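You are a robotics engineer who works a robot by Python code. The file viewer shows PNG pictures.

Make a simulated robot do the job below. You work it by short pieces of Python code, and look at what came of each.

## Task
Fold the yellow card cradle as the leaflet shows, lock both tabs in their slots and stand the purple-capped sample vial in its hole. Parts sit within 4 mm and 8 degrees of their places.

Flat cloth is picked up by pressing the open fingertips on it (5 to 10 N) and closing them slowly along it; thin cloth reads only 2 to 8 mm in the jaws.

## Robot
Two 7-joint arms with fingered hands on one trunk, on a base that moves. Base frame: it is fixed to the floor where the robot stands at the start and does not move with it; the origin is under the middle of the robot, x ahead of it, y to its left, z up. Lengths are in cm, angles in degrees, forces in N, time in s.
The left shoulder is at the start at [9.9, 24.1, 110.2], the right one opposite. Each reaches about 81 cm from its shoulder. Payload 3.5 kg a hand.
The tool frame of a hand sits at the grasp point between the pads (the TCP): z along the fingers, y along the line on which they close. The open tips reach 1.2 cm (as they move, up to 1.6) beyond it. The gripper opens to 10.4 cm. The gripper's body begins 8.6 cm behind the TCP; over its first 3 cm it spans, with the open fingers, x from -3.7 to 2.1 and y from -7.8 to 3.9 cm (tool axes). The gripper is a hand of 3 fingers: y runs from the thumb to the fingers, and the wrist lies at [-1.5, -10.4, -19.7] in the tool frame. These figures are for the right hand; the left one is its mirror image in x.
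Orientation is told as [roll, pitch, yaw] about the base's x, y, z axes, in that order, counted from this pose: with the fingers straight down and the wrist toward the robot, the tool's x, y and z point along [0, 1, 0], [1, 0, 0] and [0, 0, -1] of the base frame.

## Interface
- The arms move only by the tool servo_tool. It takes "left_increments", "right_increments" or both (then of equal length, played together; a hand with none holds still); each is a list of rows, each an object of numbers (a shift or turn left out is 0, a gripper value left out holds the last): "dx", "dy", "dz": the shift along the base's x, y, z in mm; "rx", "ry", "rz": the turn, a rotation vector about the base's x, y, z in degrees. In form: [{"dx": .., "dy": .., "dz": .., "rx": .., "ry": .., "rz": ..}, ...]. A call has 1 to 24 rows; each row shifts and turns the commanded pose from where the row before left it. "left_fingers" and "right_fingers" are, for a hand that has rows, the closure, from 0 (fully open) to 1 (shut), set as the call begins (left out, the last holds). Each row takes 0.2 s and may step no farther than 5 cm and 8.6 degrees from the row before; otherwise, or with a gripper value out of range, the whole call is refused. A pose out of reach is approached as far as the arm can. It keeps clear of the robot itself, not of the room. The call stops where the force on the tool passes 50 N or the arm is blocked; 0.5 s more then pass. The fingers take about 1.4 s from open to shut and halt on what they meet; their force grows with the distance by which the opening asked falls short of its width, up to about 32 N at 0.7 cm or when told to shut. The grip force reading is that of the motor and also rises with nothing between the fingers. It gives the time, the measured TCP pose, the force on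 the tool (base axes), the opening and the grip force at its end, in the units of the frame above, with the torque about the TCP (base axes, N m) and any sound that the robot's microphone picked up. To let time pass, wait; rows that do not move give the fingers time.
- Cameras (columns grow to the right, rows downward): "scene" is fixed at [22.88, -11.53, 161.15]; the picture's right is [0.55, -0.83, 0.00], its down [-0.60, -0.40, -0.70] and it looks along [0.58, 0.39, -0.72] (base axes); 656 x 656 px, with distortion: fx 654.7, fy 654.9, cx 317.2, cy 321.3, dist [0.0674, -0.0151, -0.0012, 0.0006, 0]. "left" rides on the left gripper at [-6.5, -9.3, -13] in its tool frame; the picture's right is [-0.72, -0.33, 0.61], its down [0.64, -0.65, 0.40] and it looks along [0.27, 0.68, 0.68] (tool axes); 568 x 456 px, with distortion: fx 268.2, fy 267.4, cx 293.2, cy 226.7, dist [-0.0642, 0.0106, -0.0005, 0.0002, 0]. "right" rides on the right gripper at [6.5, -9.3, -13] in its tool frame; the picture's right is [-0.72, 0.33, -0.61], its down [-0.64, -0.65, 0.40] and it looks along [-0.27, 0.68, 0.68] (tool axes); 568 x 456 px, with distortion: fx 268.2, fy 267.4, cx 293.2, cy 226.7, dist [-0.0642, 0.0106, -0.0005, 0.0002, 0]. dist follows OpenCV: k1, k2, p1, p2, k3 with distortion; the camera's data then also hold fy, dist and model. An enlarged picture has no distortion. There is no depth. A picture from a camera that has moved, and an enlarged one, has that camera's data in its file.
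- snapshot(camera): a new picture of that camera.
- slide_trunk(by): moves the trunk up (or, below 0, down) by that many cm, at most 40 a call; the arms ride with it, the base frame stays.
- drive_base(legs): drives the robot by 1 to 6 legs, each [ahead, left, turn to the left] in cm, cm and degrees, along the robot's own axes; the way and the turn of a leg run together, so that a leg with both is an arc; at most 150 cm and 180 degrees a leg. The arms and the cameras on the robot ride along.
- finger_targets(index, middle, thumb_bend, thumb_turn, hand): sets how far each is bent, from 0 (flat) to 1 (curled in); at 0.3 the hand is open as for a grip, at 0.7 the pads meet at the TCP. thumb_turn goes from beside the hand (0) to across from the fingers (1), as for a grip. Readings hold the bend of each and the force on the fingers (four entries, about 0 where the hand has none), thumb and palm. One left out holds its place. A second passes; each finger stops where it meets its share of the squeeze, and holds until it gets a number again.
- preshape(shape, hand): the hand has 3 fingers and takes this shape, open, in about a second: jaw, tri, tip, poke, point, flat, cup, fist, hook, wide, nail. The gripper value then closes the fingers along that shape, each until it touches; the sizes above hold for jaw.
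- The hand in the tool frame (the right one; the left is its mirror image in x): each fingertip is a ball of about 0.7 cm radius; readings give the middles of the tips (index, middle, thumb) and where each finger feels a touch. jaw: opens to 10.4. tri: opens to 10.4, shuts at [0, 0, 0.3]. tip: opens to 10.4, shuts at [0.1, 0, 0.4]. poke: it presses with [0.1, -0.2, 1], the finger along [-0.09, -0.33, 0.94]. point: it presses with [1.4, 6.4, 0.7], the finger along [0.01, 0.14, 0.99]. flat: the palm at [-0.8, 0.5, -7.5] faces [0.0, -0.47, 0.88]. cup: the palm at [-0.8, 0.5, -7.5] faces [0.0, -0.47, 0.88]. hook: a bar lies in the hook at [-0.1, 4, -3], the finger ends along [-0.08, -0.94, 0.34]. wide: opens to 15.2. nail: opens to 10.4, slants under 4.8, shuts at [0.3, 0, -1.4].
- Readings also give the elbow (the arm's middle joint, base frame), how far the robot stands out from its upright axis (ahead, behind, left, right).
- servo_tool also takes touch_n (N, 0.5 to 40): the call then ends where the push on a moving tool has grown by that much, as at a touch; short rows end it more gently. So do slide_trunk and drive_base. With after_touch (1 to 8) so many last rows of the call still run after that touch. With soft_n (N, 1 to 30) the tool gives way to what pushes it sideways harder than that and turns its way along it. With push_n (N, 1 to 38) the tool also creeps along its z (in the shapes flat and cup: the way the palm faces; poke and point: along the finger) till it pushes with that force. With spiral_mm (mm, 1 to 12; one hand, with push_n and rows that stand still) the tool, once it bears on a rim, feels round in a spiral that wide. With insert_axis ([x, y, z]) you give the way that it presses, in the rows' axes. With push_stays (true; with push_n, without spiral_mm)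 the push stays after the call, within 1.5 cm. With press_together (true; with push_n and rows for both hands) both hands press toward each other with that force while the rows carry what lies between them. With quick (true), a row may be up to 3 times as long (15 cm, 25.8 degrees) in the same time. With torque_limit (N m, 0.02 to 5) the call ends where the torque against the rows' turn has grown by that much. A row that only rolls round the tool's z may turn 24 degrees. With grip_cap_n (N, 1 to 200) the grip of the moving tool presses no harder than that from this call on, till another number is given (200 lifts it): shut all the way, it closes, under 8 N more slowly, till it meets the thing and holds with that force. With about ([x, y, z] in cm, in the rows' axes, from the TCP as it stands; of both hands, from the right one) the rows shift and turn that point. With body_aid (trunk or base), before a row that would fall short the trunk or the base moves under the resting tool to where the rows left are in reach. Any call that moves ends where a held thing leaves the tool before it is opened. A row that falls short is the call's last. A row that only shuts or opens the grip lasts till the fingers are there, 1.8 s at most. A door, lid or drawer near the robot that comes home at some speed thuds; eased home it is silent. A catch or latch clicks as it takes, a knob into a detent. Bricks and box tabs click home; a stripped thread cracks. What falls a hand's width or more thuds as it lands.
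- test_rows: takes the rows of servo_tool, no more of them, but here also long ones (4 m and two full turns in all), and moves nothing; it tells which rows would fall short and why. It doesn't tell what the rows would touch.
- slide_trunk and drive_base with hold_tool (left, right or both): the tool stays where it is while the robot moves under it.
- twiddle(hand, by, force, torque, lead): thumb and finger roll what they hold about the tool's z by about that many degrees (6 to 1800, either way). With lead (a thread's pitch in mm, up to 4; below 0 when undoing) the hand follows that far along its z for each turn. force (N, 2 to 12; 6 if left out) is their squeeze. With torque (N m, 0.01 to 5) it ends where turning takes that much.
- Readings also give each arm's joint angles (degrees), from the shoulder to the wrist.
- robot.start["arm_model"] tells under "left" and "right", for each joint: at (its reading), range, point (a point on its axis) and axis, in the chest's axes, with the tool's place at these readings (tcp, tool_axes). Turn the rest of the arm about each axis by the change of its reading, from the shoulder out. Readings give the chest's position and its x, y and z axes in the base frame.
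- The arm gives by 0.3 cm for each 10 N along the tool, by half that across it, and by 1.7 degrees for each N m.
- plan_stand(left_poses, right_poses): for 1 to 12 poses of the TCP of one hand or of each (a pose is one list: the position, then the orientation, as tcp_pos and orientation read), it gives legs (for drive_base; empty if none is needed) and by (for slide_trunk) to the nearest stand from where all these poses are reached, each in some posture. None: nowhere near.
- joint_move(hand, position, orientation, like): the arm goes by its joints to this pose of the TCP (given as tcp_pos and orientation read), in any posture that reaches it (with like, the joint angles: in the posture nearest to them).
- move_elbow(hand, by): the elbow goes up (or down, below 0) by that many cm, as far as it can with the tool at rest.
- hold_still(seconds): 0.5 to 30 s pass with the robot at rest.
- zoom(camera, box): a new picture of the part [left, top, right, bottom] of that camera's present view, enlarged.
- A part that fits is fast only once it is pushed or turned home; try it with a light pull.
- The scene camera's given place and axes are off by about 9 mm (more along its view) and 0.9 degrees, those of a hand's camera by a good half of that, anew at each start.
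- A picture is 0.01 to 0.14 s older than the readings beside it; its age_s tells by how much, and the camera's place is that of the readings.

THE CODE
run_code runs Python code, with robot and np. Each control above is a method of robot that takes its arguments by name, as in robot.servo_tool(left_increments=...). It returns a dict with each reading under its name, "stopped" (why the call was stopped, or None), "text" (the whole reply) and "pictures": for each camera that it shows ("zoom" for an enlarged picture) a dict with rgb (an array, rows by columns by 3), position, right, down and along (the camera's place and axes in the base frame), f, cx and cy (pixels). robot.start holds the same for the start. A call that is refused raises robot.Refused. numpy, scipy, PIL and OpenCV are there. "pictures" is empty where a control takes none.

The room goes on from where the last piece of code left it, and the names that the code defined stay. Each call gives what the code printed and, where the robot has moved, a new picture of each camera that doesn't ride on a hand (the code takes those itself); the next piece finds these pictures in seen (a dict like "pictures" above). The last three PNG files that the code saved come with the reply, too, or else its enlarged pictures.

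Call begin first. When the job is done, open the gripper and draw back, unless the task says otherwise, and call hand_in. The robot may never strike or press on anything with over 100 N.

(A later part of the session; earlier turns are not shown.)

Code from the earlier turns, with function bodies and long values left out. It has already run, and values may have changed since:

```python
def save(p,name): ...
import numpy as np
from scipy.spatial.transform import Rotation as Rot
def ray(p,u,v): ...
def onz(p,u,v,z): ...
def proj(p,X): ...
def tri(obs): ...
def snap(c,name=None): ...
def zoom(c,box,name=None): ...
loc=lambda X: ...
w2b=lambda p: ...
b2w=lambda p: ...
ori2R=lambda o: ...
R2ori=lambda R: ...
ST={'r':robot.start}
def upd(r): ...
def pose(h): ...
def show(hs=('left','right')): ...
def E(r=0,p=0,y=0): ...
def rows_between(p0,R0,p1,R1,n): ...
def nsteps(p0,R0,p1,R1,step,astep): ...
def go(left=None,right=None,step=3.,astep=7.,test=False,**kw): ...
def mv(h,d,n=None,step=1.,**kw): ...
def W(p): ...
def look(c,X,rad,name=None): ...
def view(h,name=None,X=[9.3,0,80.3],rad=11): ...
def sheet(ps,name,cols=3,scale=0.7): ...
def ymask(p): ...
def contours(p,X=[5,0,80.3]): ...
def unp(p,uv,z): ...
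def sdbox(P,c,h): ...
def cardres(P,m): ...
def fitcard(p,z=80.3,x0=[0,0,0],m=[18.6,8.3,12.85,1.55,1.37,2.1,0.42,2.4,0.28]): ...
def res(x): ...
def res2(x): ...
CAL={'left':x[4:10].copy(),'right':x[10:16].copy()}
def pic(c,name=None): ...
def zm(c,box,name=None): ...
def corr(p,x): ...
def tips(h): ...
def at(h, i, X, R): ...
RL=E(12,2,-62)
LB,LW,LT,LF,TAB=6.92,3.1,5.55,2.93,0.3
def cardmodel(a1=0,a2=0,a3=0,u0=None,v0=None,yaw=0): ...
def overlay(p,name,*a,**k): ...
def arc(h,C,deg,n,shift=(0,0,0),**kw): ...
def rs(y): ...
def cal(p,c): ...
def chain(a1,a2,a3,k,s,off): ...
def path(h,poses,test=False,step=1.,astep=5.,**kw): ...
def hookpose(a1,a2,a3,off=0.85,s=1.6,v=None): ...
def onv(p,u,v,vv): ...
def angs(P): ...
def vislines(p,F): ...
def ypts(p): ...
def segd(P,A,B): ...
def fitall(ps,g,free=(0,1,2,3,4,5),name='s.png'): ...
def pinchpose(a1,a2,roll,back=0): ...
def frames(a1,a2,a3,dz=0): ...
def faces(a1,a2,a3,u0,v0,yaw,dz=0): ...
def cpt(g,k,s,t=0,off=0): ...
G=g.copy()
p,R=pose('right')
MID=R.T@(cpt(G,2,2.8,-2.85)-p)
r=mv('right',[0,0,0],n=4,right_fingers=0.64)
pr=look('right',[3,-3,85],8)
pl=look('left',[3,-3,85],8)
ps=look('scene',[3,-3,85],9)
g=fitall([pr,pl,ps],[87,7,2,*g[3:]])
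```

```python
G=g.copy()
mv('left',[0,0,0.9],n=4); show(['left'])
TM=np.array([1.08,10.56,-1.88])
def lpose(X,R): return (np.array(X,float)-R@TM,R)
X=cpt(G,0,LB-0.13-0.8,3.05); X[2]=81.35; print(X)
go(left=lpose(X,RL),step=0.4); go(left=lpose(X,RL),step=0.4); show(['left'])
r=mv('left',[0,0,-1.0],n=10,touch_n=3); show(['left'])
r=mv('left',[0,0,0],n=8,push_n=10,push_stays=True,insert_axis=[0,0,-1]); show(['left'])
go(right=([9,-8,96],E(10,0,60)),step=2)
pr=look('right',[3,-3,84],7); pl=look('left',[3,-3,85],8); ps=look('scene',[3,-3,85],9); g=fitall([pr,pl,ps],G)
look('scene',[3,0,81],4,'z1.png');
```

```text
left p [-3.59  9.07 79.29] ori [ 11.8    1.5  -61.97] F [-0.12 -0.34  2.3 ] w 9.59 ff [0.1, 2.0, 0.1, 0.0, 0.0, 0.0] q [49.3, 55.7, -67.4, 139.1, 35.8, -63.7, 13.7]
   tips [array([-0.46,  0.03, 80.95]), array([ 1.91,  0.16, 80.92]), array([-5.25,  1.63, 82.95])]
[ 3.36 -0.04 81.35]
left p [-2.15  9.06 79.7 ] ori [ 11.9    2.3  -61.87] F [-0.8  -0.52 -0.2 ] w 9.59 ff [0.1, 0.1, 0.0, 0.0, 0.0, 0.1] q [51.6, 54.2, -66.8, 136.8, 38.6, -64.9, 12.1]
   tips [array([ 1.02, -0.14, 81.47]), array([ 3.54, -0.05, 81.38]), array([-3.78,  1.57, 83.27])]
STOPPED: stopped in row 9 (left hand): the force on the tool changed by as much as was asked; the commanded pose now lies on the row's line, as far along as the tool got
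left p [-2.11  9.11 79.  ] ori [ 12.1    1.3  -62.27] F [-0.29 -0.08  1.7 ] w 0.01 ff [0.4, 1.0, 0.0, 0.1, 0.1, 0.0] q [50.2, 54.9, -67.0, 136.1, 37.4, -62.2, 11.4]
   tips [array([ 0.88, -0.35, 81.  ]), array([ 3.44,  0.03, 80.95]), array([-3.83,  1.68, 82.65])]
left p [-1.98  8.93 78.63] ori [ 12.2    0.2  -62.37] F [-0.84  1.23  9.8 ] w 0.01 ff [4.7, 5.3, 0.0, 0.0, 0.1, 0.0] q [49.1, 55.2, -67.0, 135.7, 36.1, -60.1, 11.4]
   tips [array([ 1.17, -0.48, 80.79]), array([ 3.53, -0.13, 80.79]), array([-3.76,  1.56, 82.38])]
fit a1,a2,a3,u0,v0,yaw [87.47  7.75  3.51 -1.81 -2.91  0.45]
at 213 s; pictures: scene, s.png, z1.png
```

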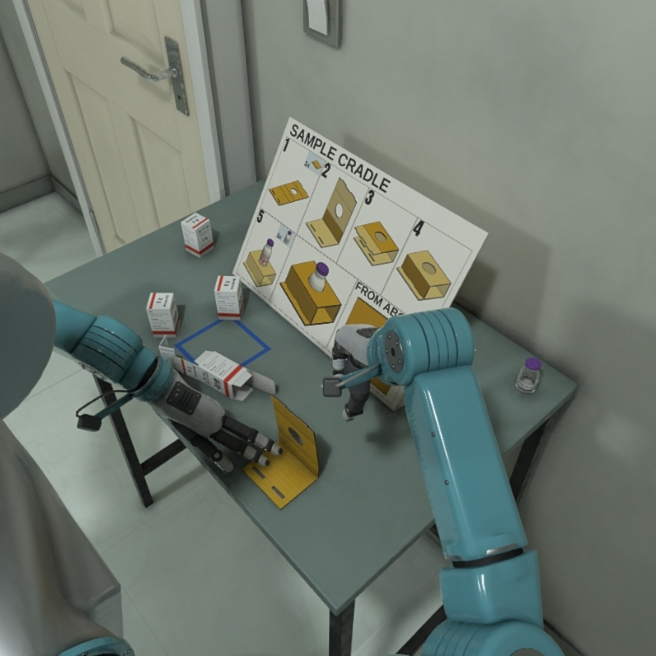

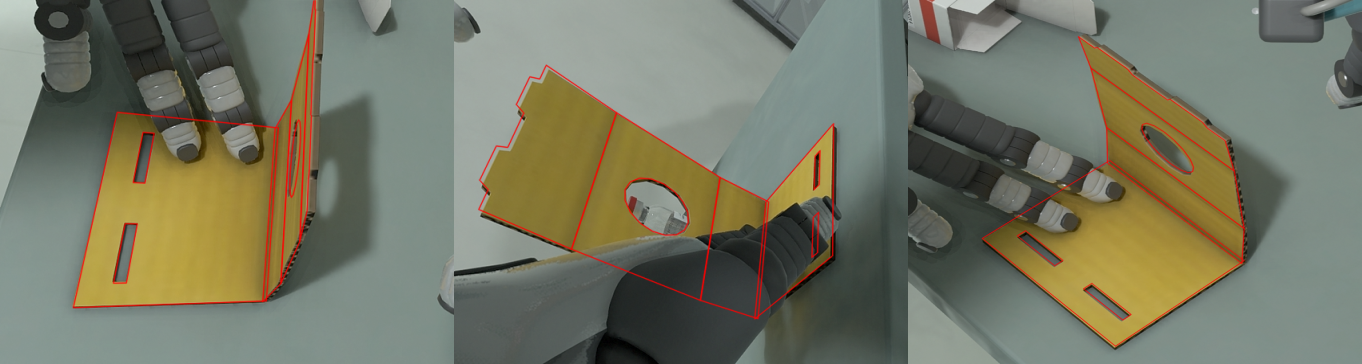

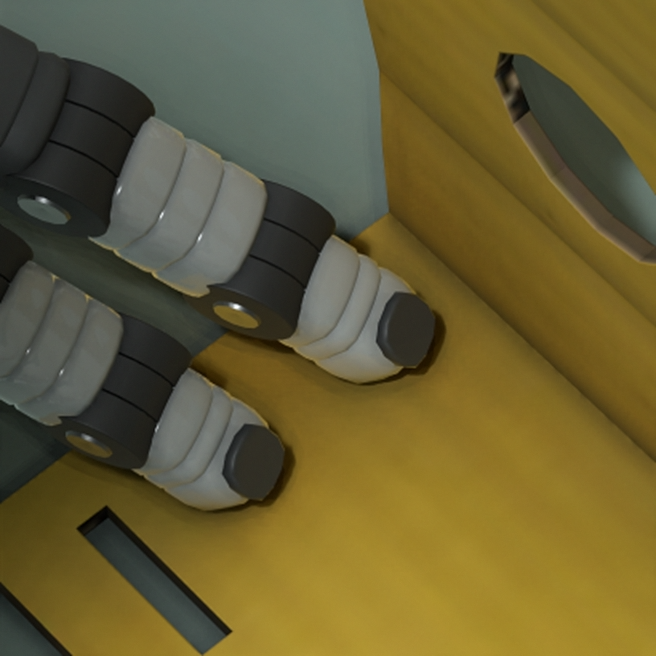

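```python
G=g.copy()
mv('left',[0,0,1.5],n=5); show(['left'])
X=cpt(G,0,LB-0.13-0.95,3.0); X[2]=81.6; print(X)
go(left=lpose(X,RL),step=0.4); go(left=lpose(X,RL),step=0.4); show(['left'])
r=mv('left',[0,0,-1.2],n=12,touch_n=3); show(['left'])
r=mv('left',[0,0,0],n=8,push_n=10,push_stays=True,insert_axis=[0,0,-1]); show(['left'])
pr=look('right',[3,-3,84],7); pl=look('left',[3,-3,85],8); ps=look('scene',[3,-3,85],9); g=fitall([pr,pl,ps],G)
look('right',[4,0,81],2.5,'z1.png');
```

```text
left p [-1.97  9.24 79.63] ori [ 12.     2.1  -62.17] F [-0.32  0.43 -0.2 ] w 0.01 ff [0.0, 0.0, 0.0, 0.0, 0.1, 0.0] q [51.4, 54.5, -66.5, 136.7, 39.0, -64.3, 11.5]
   tips [array([ 1.  ,  0.04, 81.25]), array([ 3.63,  0.17, 81.36]), array([-3.65,  1.77, 83.21])]
[ 4.    0.13 81.6 ]
left p [-1.51  9.27 79.9 ] ori [ 12.1    2.1  -62.17] F [ 0.08 -0.7   0.3 ] w 0.01 ff [0.0, 0.0, 0.1, 0.0, 0.0, 0.1] q [52.1, 54.3, -66.1, 135.9, 40.1, -64.3, 10.8]
   tips [array([ 1.49,  0.44, 81.21]), array([ 4.09,  0.19, 81.63]), array([-3.2 ,  1.79, 83.47])]
STOPPED: stopped in row 12 (left hand): the force on the tool changed by as much as was asked; the commanded pose now lies on the row's line, as far along as the tool got
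left p [-1.52  9.32 78.83] ori [ 12.1    1.2  -61.97] F [0.45 0.64 1.6 ] w 9.58 ff [0.5, 1.3, 0.0, 0.0, 0.0, 0.0] q [50.2, 54.8, -66.4, 135.2, 38.0, -61.7, 10.8]
   tips [array([ 1.63,  0.08, 80.84]), array([ 4.04,  0.22, 80.77]), array([-3.21,  1.88, 82.49])]
left p [-1.54  9.15 78.5 ] ori [ 12.    -0.2  -61.97] F [-0.49  0.7   9.3 ] w 0.0 ff [3.6, 6.0, 0.1, 0.0, 0.0, 0.1] q [49.0, 55.2, -66.4, 134.6, 36.9, -59.2, 10.8]
   tips [array([ 1.6 , -0.11, 80.71]), array([ 4.03, -0.01, 80.67]), array([-3.27,  1.8 , 82.31])]
fit a1,a2,a3,u0,v0,yaw [86.6   8.23  3.73 -1.79 -2.71 -0.91]
at 221 s; pictures: scene, s.png, z1.png
```

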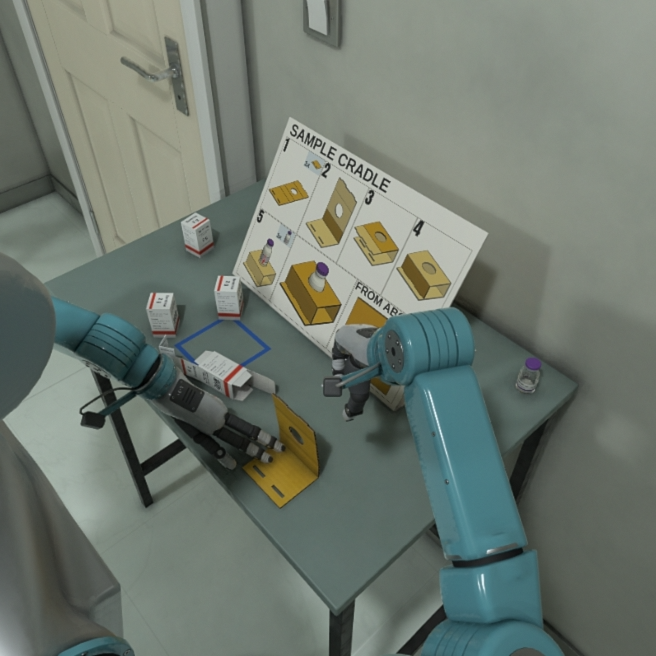

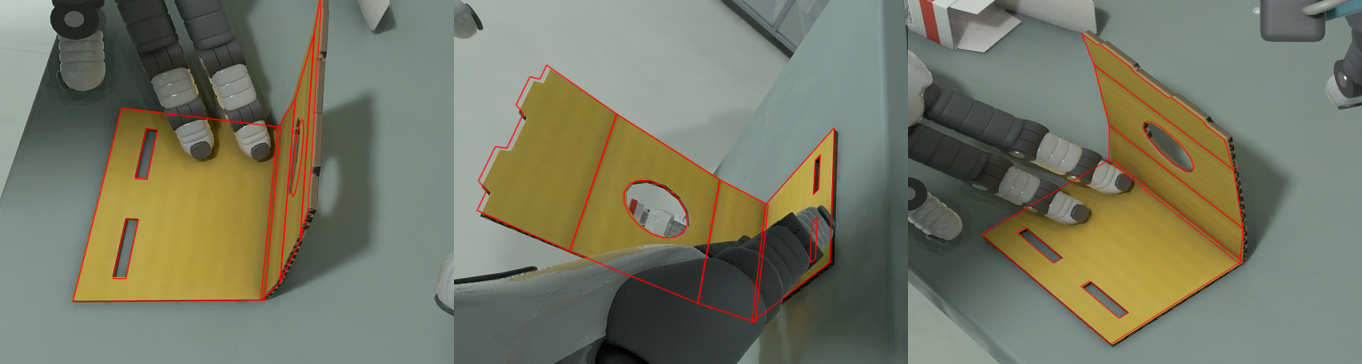

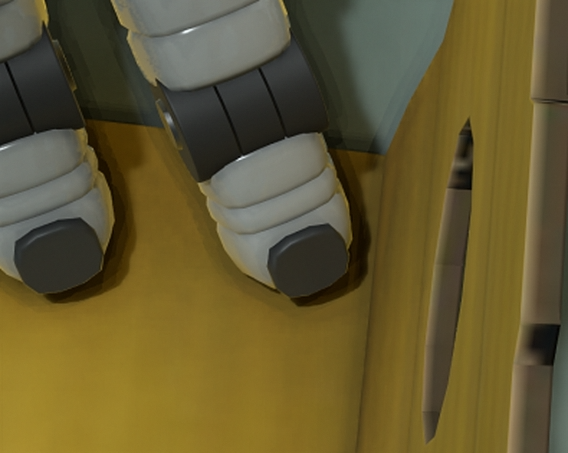

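```python
G=g.copy()
a=look('right',[2,9,83],8,'z1.png'); b=look('left',[4,12,83],9,'z2.png'); c=look('scene',[3,11,83],10,'z3.png')
```

```text
at 221 s; pictures: z1.png, z2.png, z3.png
```

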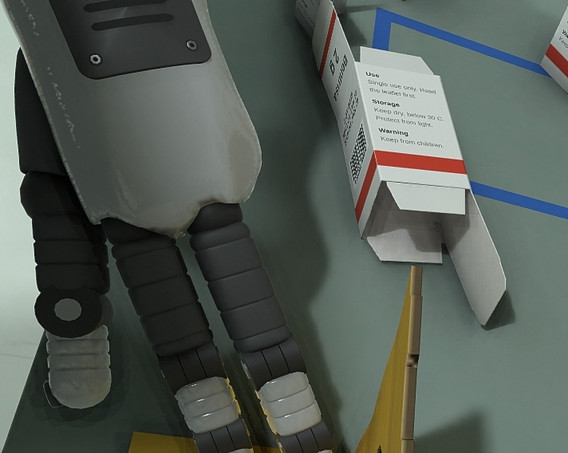

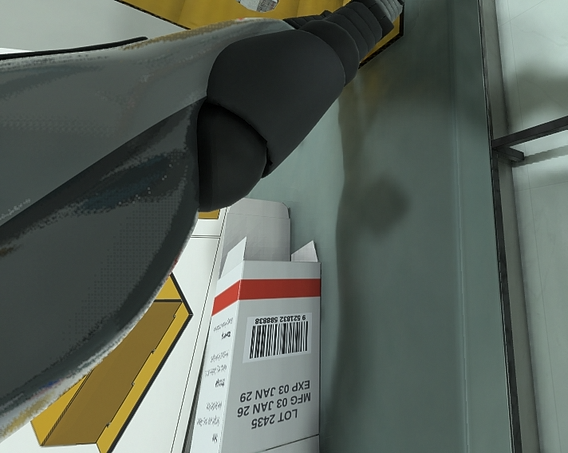

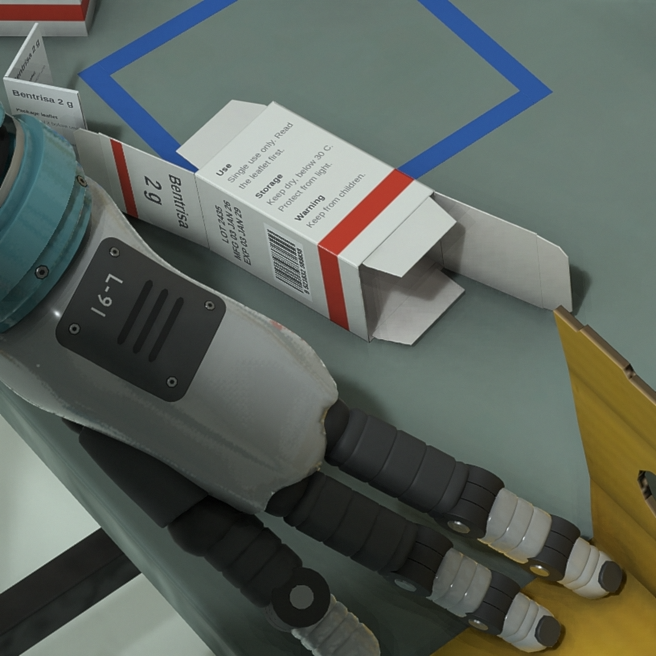

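```python
mv('left',[0,0,1.6],n=5)
RL=E(12,2,-71)
X=cpt(G,0,LB-0.13-0.98,2.95); X[2]=81.6; print(X)
go(left=lpose(X,RL),step=0.4,astep=3); go(left=lpose(X,RL),step=0.4); show(['left'])
r=mv('left',[0,0,-1.3],n=13,touch_n=3)
r=mv('left',[0,0,0],n=8,push_n=10,push_stays=True,insert_axis=[0,0,-1]); show(['left'])
pr=look('right',[3,-3,84],7); pl=look('left',[3,-3,85],8); ps=look('scene',[3,-3,85],9); g=fitall([pr,pl,ps],G); G=g.copy()
look('right',[4,0,81],2.5,'z1.png')
upd(robot.preshape(shape='hook',hand='right')); upd(robot.hold_still(seconds=0.6)); print(ST['r']['right_fingertips'])
def hook2(a1,a2,a3,off=0.75,s=1.5):
    X=cpt([a1,a2,a3,*G[3:]],3,s,0.5,off); th=a1+a2+a3
    return at('right',0,X,E(0,np.interp(th,[95,190],[-12,-28]),np.interp(th,[95,190],[15,25])))
SQ=[(95,12,4),(105,22,6),(110,33,10),(110,45,10),(110,58,10),(110,68,10),(110,74,10)]
PP=[hook2(*G[:3],off=2.5)]+[hook2(*s) for s in SQ]
for q in PP: print(q[0],[q[0]+q[1]@np.array(t) for t in ST['r']['right_fingertips']])
print(path('right',PP,test=True))
```

```text
[ 4.07  0.15 81.6 ]
left p [ 0.15  9.96 79.83] ori [ 12.     2.   -70.87] F [-0.9  -0.13 -0.1 ] w 0.0 ff [0.0, 0.0, 0.1, 0.0, 0.0, 0.0] q [55.3, 56.2, -66.5, 130.6, 51.3, -57.5, -3.9]
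   tips [array([ 1.75,  0.28, 81.62]), array([ 4.14,  0.01, 81.61]), array([-2.65,  2.83, 83.42])]
left p [ 0.04  9.81 78.63] ori [ 12.1    0.2  -70.87] F [0.01 1.14 9.5 ] w 0.01 ff [4.1, 5.0, 0.1, 0.0, 0.0, 0.1] q [52.9, 56.7, -66.9, 129.5, 49.7, -53.5, -4.8]
   tips [array([ 1.64,  0.07, 80.78]), array([ 4.2 , -0.15, 80.76]), array([-2.79,  2.79, 82.39])]
fit a1,a2,a3,u0,v0,yaw [86.73  8.11  2.44 -2.04 -2.28 -1.36]
[[0.84, 3.29, -1.7], [-1.03, 3.6, -1.09], [4.84, 4.88, -4.28]]
[ 4.36 -3.56 88.18] [array([ 6.88, -2.  , 90.55]), array([ 7.79, -3.69, 90.02]), array([ 6.8 ,  2.13, 93.41])]
[ 0.76 -3.5  87.71] [array([ 3.16, -1.91, 90.18]), array([ 4.13, -3.57, 89.67]), array([ 2.85,  2.18, 93.08])]
[-1.9  -3.47 86.5 ] [array([ 0.27, -1.84, 89.16]), array([ 1.34, -3.45, 88.67]), array([-0.38,  2.17, 92.11])]
[-3.56 -3.45 84.92] [array([-1.6 , -1.79, 87.72]), array([-0.45, -3.35, 87.27]), array([-2.56,  2.12, 90.71])]
[-4.29 -3.44 83.61] [array([-2.46, -1.77, 86.49]), array([-1.26, -3.3 , 86.06]), array([-3.6 ,  2.08, 89.49])]
[-4.76 -3.42 82.02] [array([-3.07, -1.76, 84.99]), array([-1.82, -3.25, 84.58]), array([-4.41,  2.02, 88.  ])]
[-4.89 -3.41 80.73] [array([-3.31, -1.75, 83.76]), array([-2.02, -3.22, 83.36]), array([-4.79,  1.97, 86.78])]
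[-4.9  -3.4  79.97] [array([-3.35, -1.75, 83.01]), array([-2.05, -3.21, 82.62]), array([-4.86,  1.95, 86.04])]
right hand would fall short: row 4, 5, 6, 7, 8 (row 4: the arm would meet the robot's body; short by 2.2 cm and 4.0 degrees; the last pose is in reach with the trunk moved by 5.0 cm; with body_aid the robot looks for a place from which the rows are in reach)
right fingertips at the last pose, as now bent (base frame): [[56.8, 23.0, 82.9], [57.7, 21.3, 82.5], [56.2, 27.0, 85.8]]
at 231 s; pictures: scene, s.png, z1.png
```

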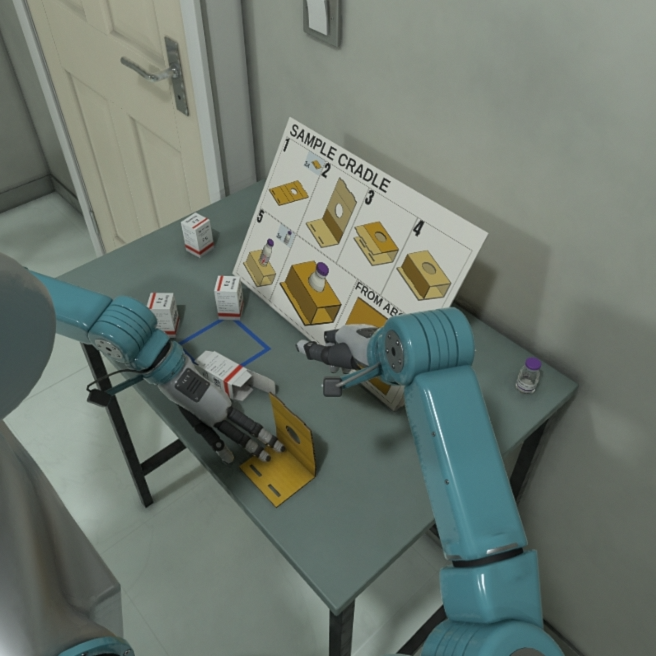

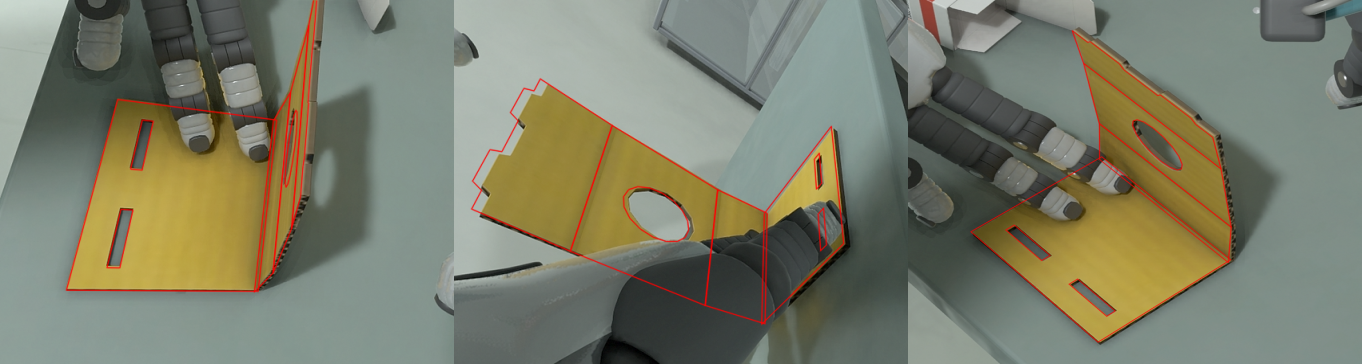

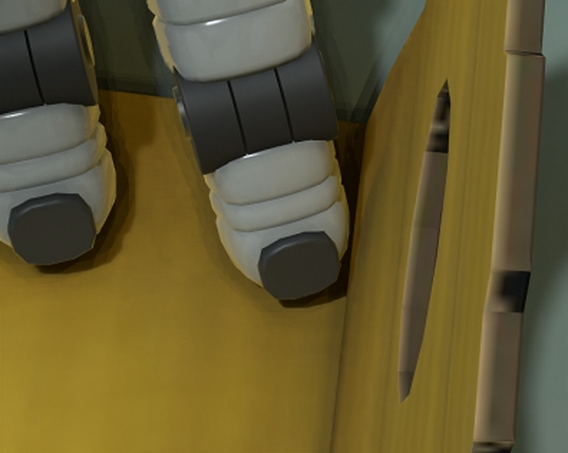

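```python
def hook2(a1,a2,a3,off=0.75,s=1.5,t=0.8):
    X=cpt([a1,a2,a3,*G[3:]],3,s,t,off); th=a1+a2+a3
    return at('right',0,X,E(0,np.interp(th,[95,190],[-10,-20]),np.interp(th,[100,165],[15,50])))
SQ=[(92,13,4),(98,22,6),(100,33,10),(100,45,10),(100,56,10),(100,66,10),(100,74,10),(100,80,10)]
PP=[hook2(*G[:3],off=2.5)]+[hook2(*s) for s in SQ]
for q in PP: print(q[0],[q[0]+q[1]@np.array(t) for t in ST['r']['right_fingertips']])
print(path('right',PP,test=True))
```

```text
[ 4.27 -3.27 88.29] [array([ 6.89, -1.7 , 90.55]), array([ 7.77, -3.4 , 90.  ]), array([ 6.92,  2.45, 93.37])]
[ 1.14 -3.39 87.92] [array([ 3.57, -1.62, 90.24]), array([ 4.6 , -3.23, 89.71]), array([ 3.19,  2.5 , 93.09])]
[-0.64 -3.66 87.24] [array([ 1.41, -1.57, 89.65]), array([ 2.71, -2.99, 89.13]), array([ 0.31,  2.4 , 92.53])]
[-1.81 -3.88 86.24] [array([-0.18, -1.53, 88.73]), array([ 1.34, -2.72, 88.23]), array([-1.97,  2.15, 91.64])]
[-2.55 -3.98 85.11] [array([-1.23, -1.5 , 87.67]), array([ 0.41, -2.5 , 87.17]), array([-3.47,  1.91, 90.59])]
[-3.03 -4.04 83.91] [array([-1.99, -1.48, 86.52]), array([-0.25, -2.32, 86.03]), array([-4.57,  1.65, 89.46])]
[-3.49 -3.99 82.71] [array([-2.47, -1.47, 85.37]), array([-0.73, -2.3 , 84.89]), array([-5.09,  1.62, 88.32])]
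[-3.7  -3.95 81.7 ] [array([-2.71, -1.47, 84.4 ]), array([-0.96, -2.29, 83.92]), array([-5.36,  1.6 , 87.36])]
[-3.77 -3.93 80.93] [array([-2.8 , -1.47, 83.65]), array([-1.05, -2.28, 83.18]), array([-5.47,  1.57, 86.62])]
every row is in reach
right fingertips at the last pose, as now bent (base frame): [[57.4, 23.1, 83.5], [58.9, 21.9, 83.1], [55.5, 26.8, 86.4]]
at 231 s; pictures: scene
```

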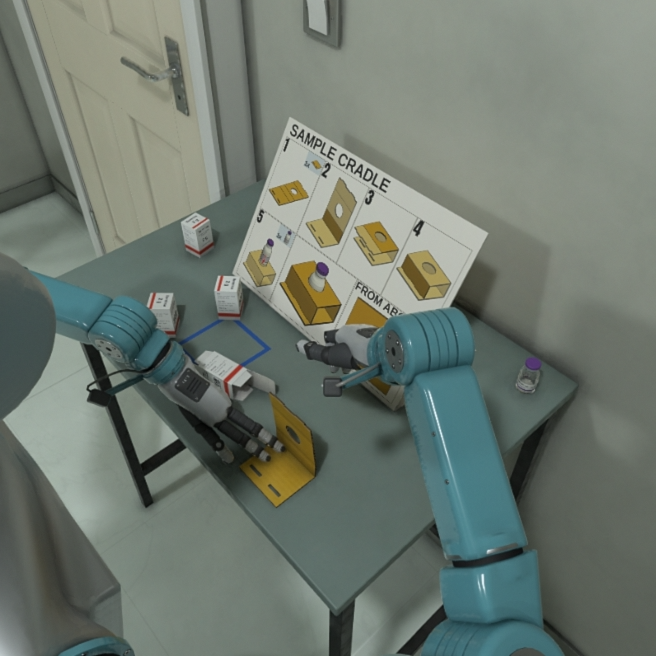

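```python
go(right=(PP[0][0]+[1,0,5],PP[0][1]),step=2); go(right=PP[0],step=1.5)
path('right',PP[1:6],step=0.5,touch_n=6); r=upd(robot.hold_still(seconds=0.8)); show(); print(r.get('right_touch'),r.get('left_touch'))
pr=look('right',[1,-3,83],7); pl=look('left',[1,-3,83],7); ps=look('scene',[1,-3,83],9); g=fitall([pr,pl,ps],[100,56,10,*G[3:]])
```

```text
left p [-0.03  9.77 78.39] ori [ 12.    -0.8  -70.77] F [-1.57  1.25  9.4 ] w 9.6 ff [7.0, 29.2, 0.0, 0.1, 0.0, 0.0] q [52.1, 57.2, -66.9, 129.1, 49.4, -51.7, -5.1]
   tips [array([ 1.65,  0.14, 80.73]), array([ 4.07, -0.03, 80.75]), array([-2.87,  2.81, 82.26])]
right p [-3.2  -4.06 84.14] ori [  0.3  -17.8   49.73] F [ 0.78 -0.21  4.1 ] w 3.99 ff [2.1, 1.7, 0.0, 0.0, 0.0, 0.1] q [63.1, 38.9, -84.4, 137.7, 14.8, -60.6, 53.0]
   tips [array([-2.16, -1.61, 86.65]), array([-0.29, -2.26, 86.25]), array([-4.72,  1.6 , 89.73])]
[[1.09, 2.89, -0.93], [-0.59, 3.26, -0.22], None] [[-1.23, 9.68, -2.09], [0.98, 10.63, -1.65], None]
fit a1,a2,a3,u0,v0,yaw [98.55 61.1  11.33 -2.27 -2.32 -1.62]
at 240 s; pictures: scene, s.png
```

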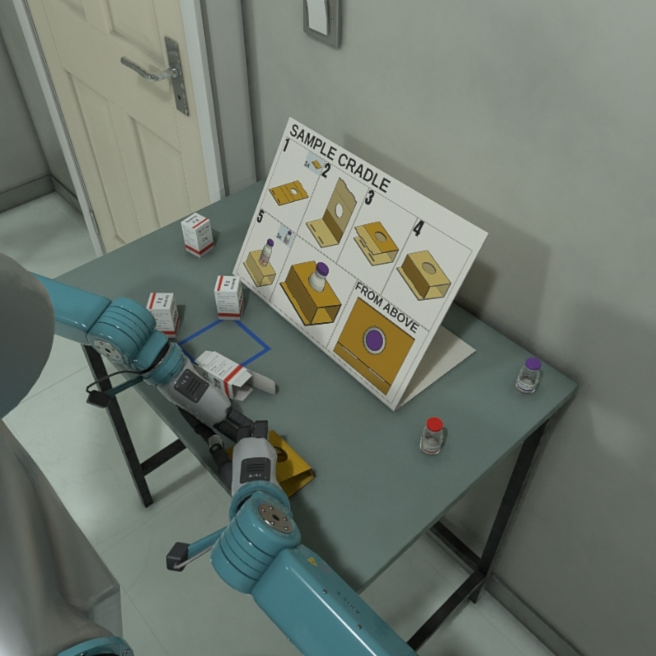

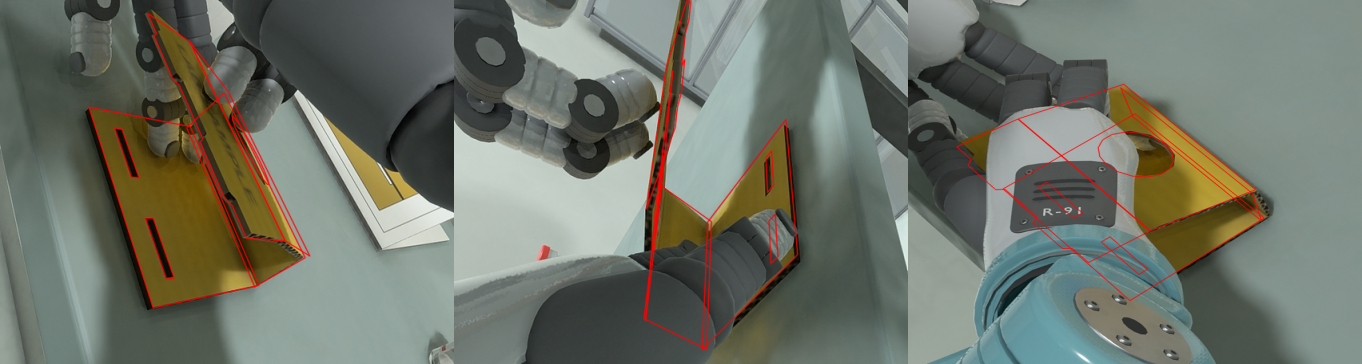

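```python
for _ in range(3):
    r=upd(robot.hold_still(seconds=2)); print(r['right_force'],r['right_finger forces'],r['left_force'],r['left_finger forces'])
a=look('right',[3,0,82.5],3.5,'z1.png'); b=look('left',[2.5,0,82.5],4.5,'z2.png'); c=look('scene',[3,-5,82],5,'z3.png')
```

```text
[1.5, 0.1, 3.0] [1.3, 2.2, 0.0, 0.1, 0.0, 0.0] [-0.8, 1.9, 9.0] [6.6, 28.1, 0.0, 0.0, 0.1, 0.0]
[1.1, -0.8, 3.8] [2.2, 1.0, 0.0, 0.0, 0.1, 0.0] [0.5, 0.0, 10.0] [8.1, 27.2, 0.0, 0.1, 0.0, 0.0]
[1.4, -0.3, 2.7] [1.2, 1.6, 0.1, 0.0, 0.0, 0.1] [-0.1, 1.9, 9.9] [6.0, 25.2, 0.0, 0.0, 0.0, 0.0]
at 246 s; pictures: scene, z1.png, z2.png, z3.png
```

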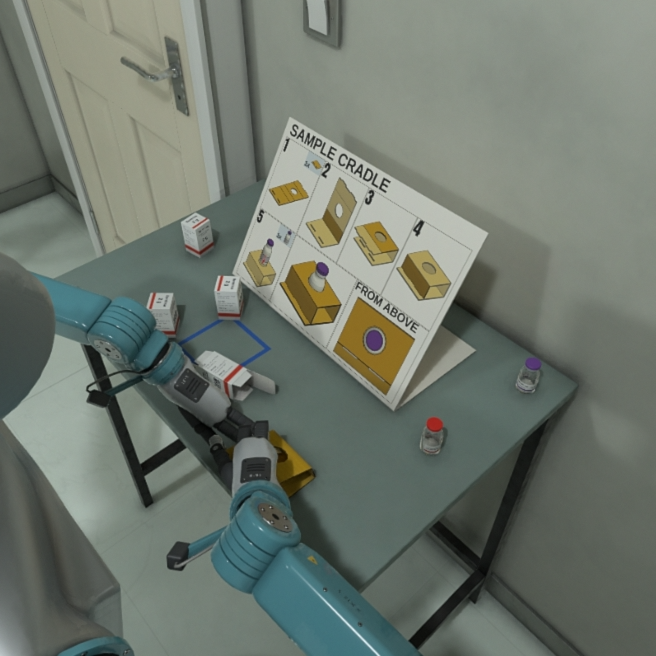

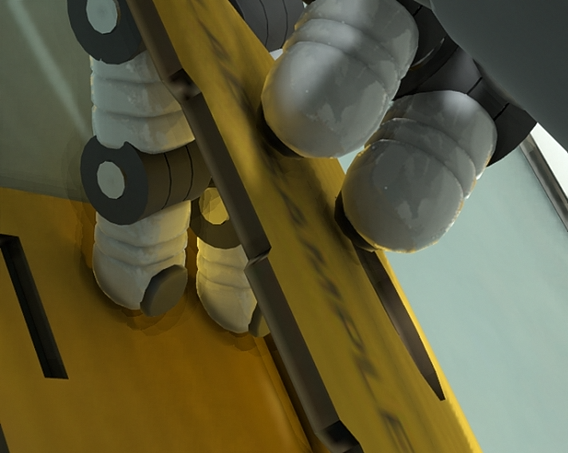

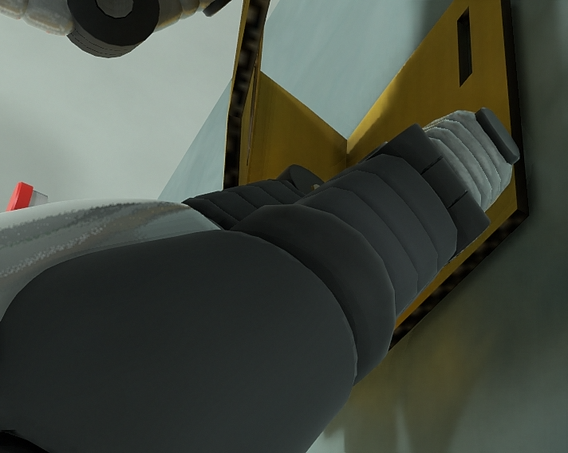

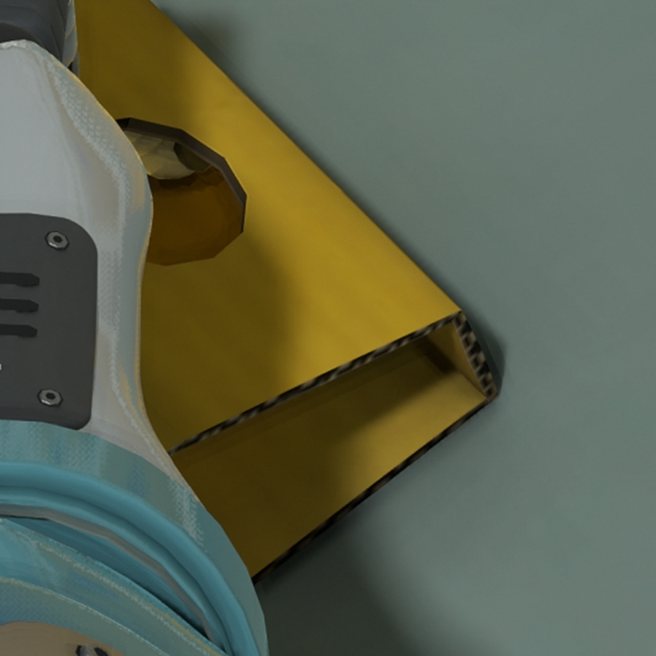

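```python
for k in (6,7):
    path('right',[PP[k]],step=0.3,touch_n=4); r=upd(robot.hold_still(seconds=1.0)); show(); print(r.get('right_touch'),r.get('left_touch'))
pr=look('right',[1,-3,83],7); pl=look('left',[1,-3,83],7); ps=look('scene',[1,-3,83],9); g=fitall([pr,pl,ps],[100,78,10,*g[3:]])
```

```text
left p [ 0.12  9.76 78.33] ori [ 11.9   -1.   -70.87] F [-1.52  1.88  9.5 ] w 0.0 ff [7.9, 30.8, 0.1, 0.0, 0.0, 0.0] q [52.0, 57.4, -66.7, 129.1, 49.7, -51.4, -5.3]
   tips [array([ 1.68,  0.14, 80.65]), array([ 4.24,  0.04, 80.59]), array([-2.73,  2.82, 82.23])]
right p [-3.06 -4.19 83.48] ori [  0.2  -18.5   50.03] F [2.05 0.85 3.6 ] w 4.01 ff [0.1, 4.6, 0.0, 0.0, 0.0, 0.0] q [62.6, 39.6, -85.6, 137.2, 12.8, -58.6, 53.7]
   tips [array([-2.05, -1.69, 86.12]), array([-0.23, -2.33, 85.58]), array([-4.66,  1.41, 89.1 ])]
[None, [-0.63, 3.31, -0.25], None] [[-1.3, 9.67, -2.04], [1.11, 8.81, -4.82], None]
left p [-0.04  9.82 78.4 ] ori [ 11.9   -1.1  -71.07] F [-0.81  3.51  9.6 ] w 0.0 ff [10.8, 35.0, 0.0, 0.1, 0.0, 0.1] q [52.0, 57.5, -66.7, 129.1, 49.8, -51.2, -5.4]
   tips [array([ 1.42,  0.17, 80.78]), array([ 3.96,  0.12, 80.75]), array([-2.92,  2.89, 82.31])]
right p [-3.21 -4.1  83.28] ori [ -0.4  -19.    49.83] F [1.33 0.86 4.7 ] w 4.01 ff [0.0, 5.3, 0.0, 0.0, 0.1, 0.0] q [61.6, 39.6, -85.5, 137.3, 11.0, -58.8, 53.7]
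   tips [array([-2.22, -1.61, 85.94]), array([-0.45, -2.25, 85.44]), array([-4.84,  1.51, 88.88])]
[None, [-0.58, 3.35, -0.36], None] [[-1.38, 9.73, -2.11], [1.13, 8.88, -4.78], None]
fit a1,a2,a3,u0,v0,yaw [96.7  70.83 -0.18 -2.13 -2.23 -1.74]
at 251 s; pictures: scene, s.png
```

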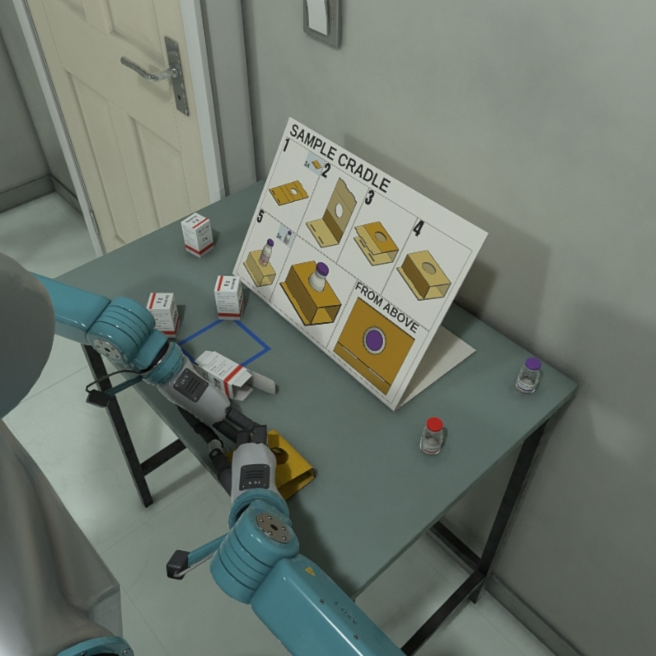

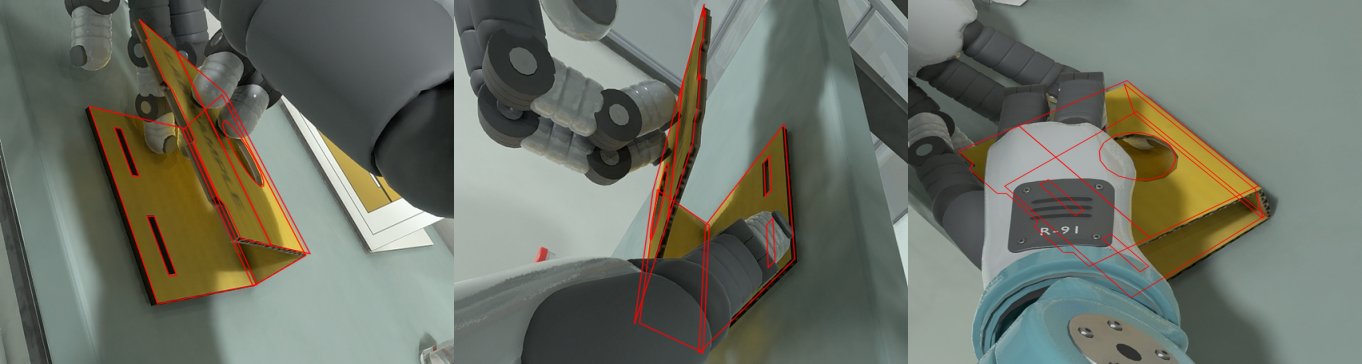

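```python
path('right',[PP[5],PP[4],PP[3],PP[2],hook2(90,13,2,off=1.2)],step=0.8); r=upd(robot.hold_still(seconds=0.8)); show(); print(r.get('right_touch'),r.get('left_touch'))
pr=look('right',[2,-3,84],8); pl=look('left',[2,-3,84],8); ps=look('scene',[1,-3,83],9); g=fitall([pr,pl,ps],[88,38,2,*g[3:]])
```

```text
left p [-0.01  9.7  78.62] ori [ 12.1   -0.1  -70.97] F [-0.03  0.1   9.9 ] w 9.58 ff [5.6, 4.3, 0.0, 0.0, 0.0, 0.1] q [52.8, 56.8, -66.8, 129.4, 49.9, -53.2, -4.9]
   tips [array([ 1.56,  0.19, 80.78]), array([ 4.07, -0.09, 80.88]), array([-2.87,  2.7 , 82.41])]
right p [ 1.63 -3.41 88.01] ori [  0.7  -10.5   17.83] F [-0.48 -0.13 -0.3 ] w 4.01 ff [0.0, 0.0, 0.1, 0.0, 0.0, 0.1] q [67.1, 18.7, -76.1, 130.3, 17.0, -100.1, 71.1]
   tips [array([ 4.15, -1.74, 90.28]), array([ 5.23, -3.23, 89.66]), array([ 3.98,  2.38, 93.17])]
None [[-1.25, 9.62, -1.8], [0.97, 10.58, -1.51], None]
fit a1,a2,a3,u0,v0,yaw [91.23 47.72  0.84 -2.09 -2.17 -1.93]
at 254 s; pictures: scene, s.png
```

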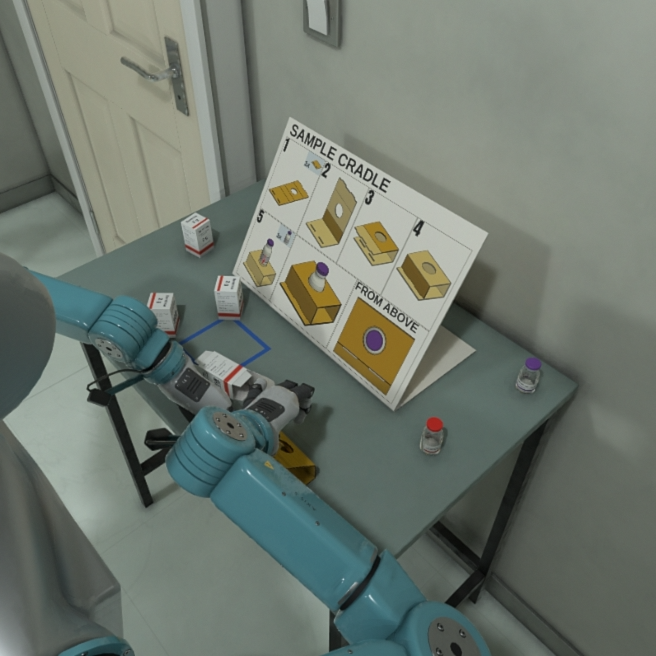

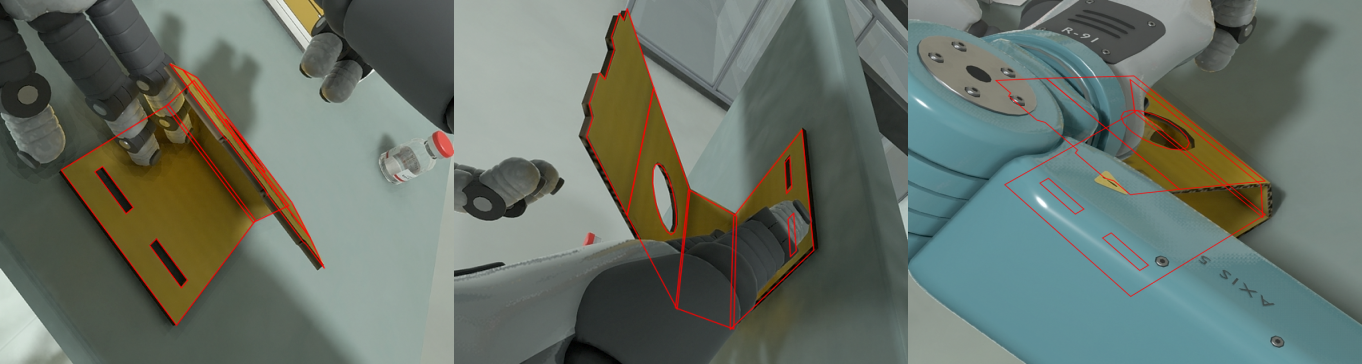

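```python
p,R=pose('right'); go(right=(p+[3,-2,6],None),step=2)
mv('left',[0,0,1.5],n=5); mv('left',[-1.2,3,2.5],n=6); mv('left',[-3,7,4],step=2); show(['left'])
go(right=([8,-3,94],E(20,0,88)),step=2)
upd(robot.preshape(shape='jaw',hand='right')); upd(robot.hold_still(seconds=0.8))
for c in (0.0,0.2,0.0):
    r=mv('right',[0,0,0],n=4,right_fingers=c,grip_cap_n=20); print(c,r['right_width'],r['right_fingertips'])
    if c==0.2: look('left',pose('right')[0],8,'z1.png')
pr=look('right',[2,-3,84],8); pl=look('left',[2,-3,84],8); ps=look('scene',[1,-3,83],9); g=fitall([pr,pl,ps],g)
```

```text
left p [-4.01 20.03 86.11] ori [ 12.     2.   -70.87] F [-0.13  0.48 -0.1 ] w 9.58 ff [0.0, 0.0, 0.1, 0.1, 0.0, 0.0] q [55.8, 85.1, -59.4, 140.9, 75.4, -46.8, -19.0]
   tips [array([-2.41, 10.37, 87.96]), array([ 0.14, 10.13, 87.97]), array([-6.8, 12.9, 89.7])]
0.0 9.75 [[0.58, 5.78, 0.32], [-1.14, 5.88, 0.46], [-0.01, -6.01, 0.15]]
0.2 8.09 [[0.59, 4.8, 0.39], [-1.12, 4.84, 0.38], [-0.04, -4.9, 0.26]]
0.0 10.19 [[0.58, 5.78, 0.31], [-1.08, 5.83, 0.47], [-0.06, -6.01, 0.24]]
fit a1,a2,a3,u0,v0,yaw [90.19 47.4   2.53 -2.25 -1.85 -2.46]
at 269 s; pictures: scene, z1.png, s.png
```

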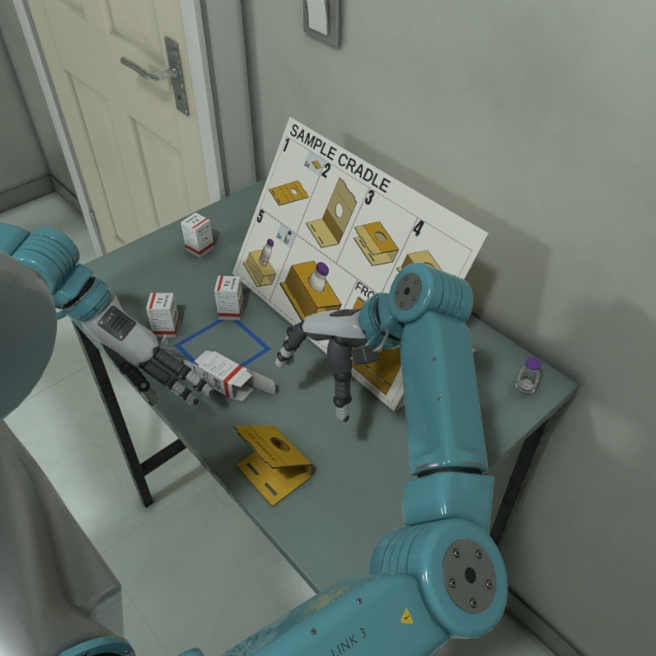

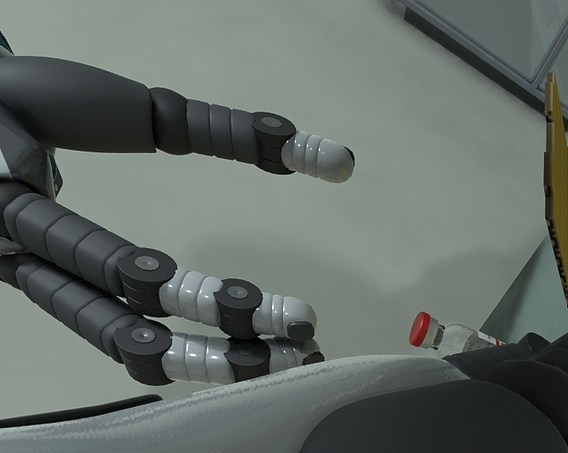

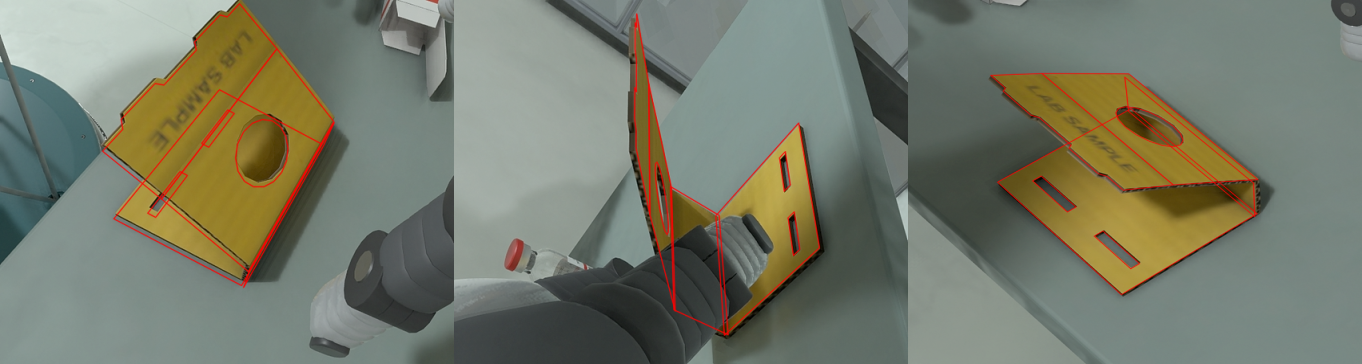

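```python
G=g.copy()
def rawlook(h,X=[1.5,-2,83.5],rad=7.5):
    keep=dict(CAL); p=look(h,X,rad)
    q=dict(p); R=p['R']; x_=CAL[h]; dR=R@Rot.from_rotvec(np.radians(x_[3:6])).as_matrix()@R.T
    q['position']=p['position']-R@x_[:3]
    for k in('right','down','along'): q[k]=dR.T@p[k]
    return q
V2=[rawlook('right'),rawlook('left')]
for t in [([7,-2,92],E(40,0,88)),([3,-4,92],E(0,0,88)),([3,-8,90],E(-25,0,70)),([2,-13,86],E(0,-25,60)),([6,-8,93],E(0,0,25)),([2,-18,96],E(0,0,60))]:
    go(right=t,step=2.5); print(pose('right')[0]); V2.append(rawlook('right'))
upd(robot.preshape(shape='poke',hand='left'))
for t in [([-1,8,91],E(0,0,-70)),([2,6,92],E(0,0,-20)),([-1,8,89],E(20,-20,-60)),([5,6,93],E(-20,0,-85)),([-3,12,92],E(0,-10,-60))]:
    go(left=t,step=2.5); print(pose('left')[0]); V2.append(rawlook('left'))
sheet(V2,'s.png',5,0.5)
```

```text
[ 6.9  -1.87 91.99]
[ 3.12 -4.18 91.88]
[ 2.94 -8.   90.1 ]
[  1.92 -12.92  85.9 ]
[ 6.08 -8.04 93.2 ]
[  2.18 -18.08  95.91]
[-1.11  8.05 91.05]
[ 1.86  5.95 91.97]
[ 1.26  6.48 91.17]
[ 4.99  5.96 92.83]
[-3.05 11.91 92.19]
at 287 s; pictures: scene, s.png
```

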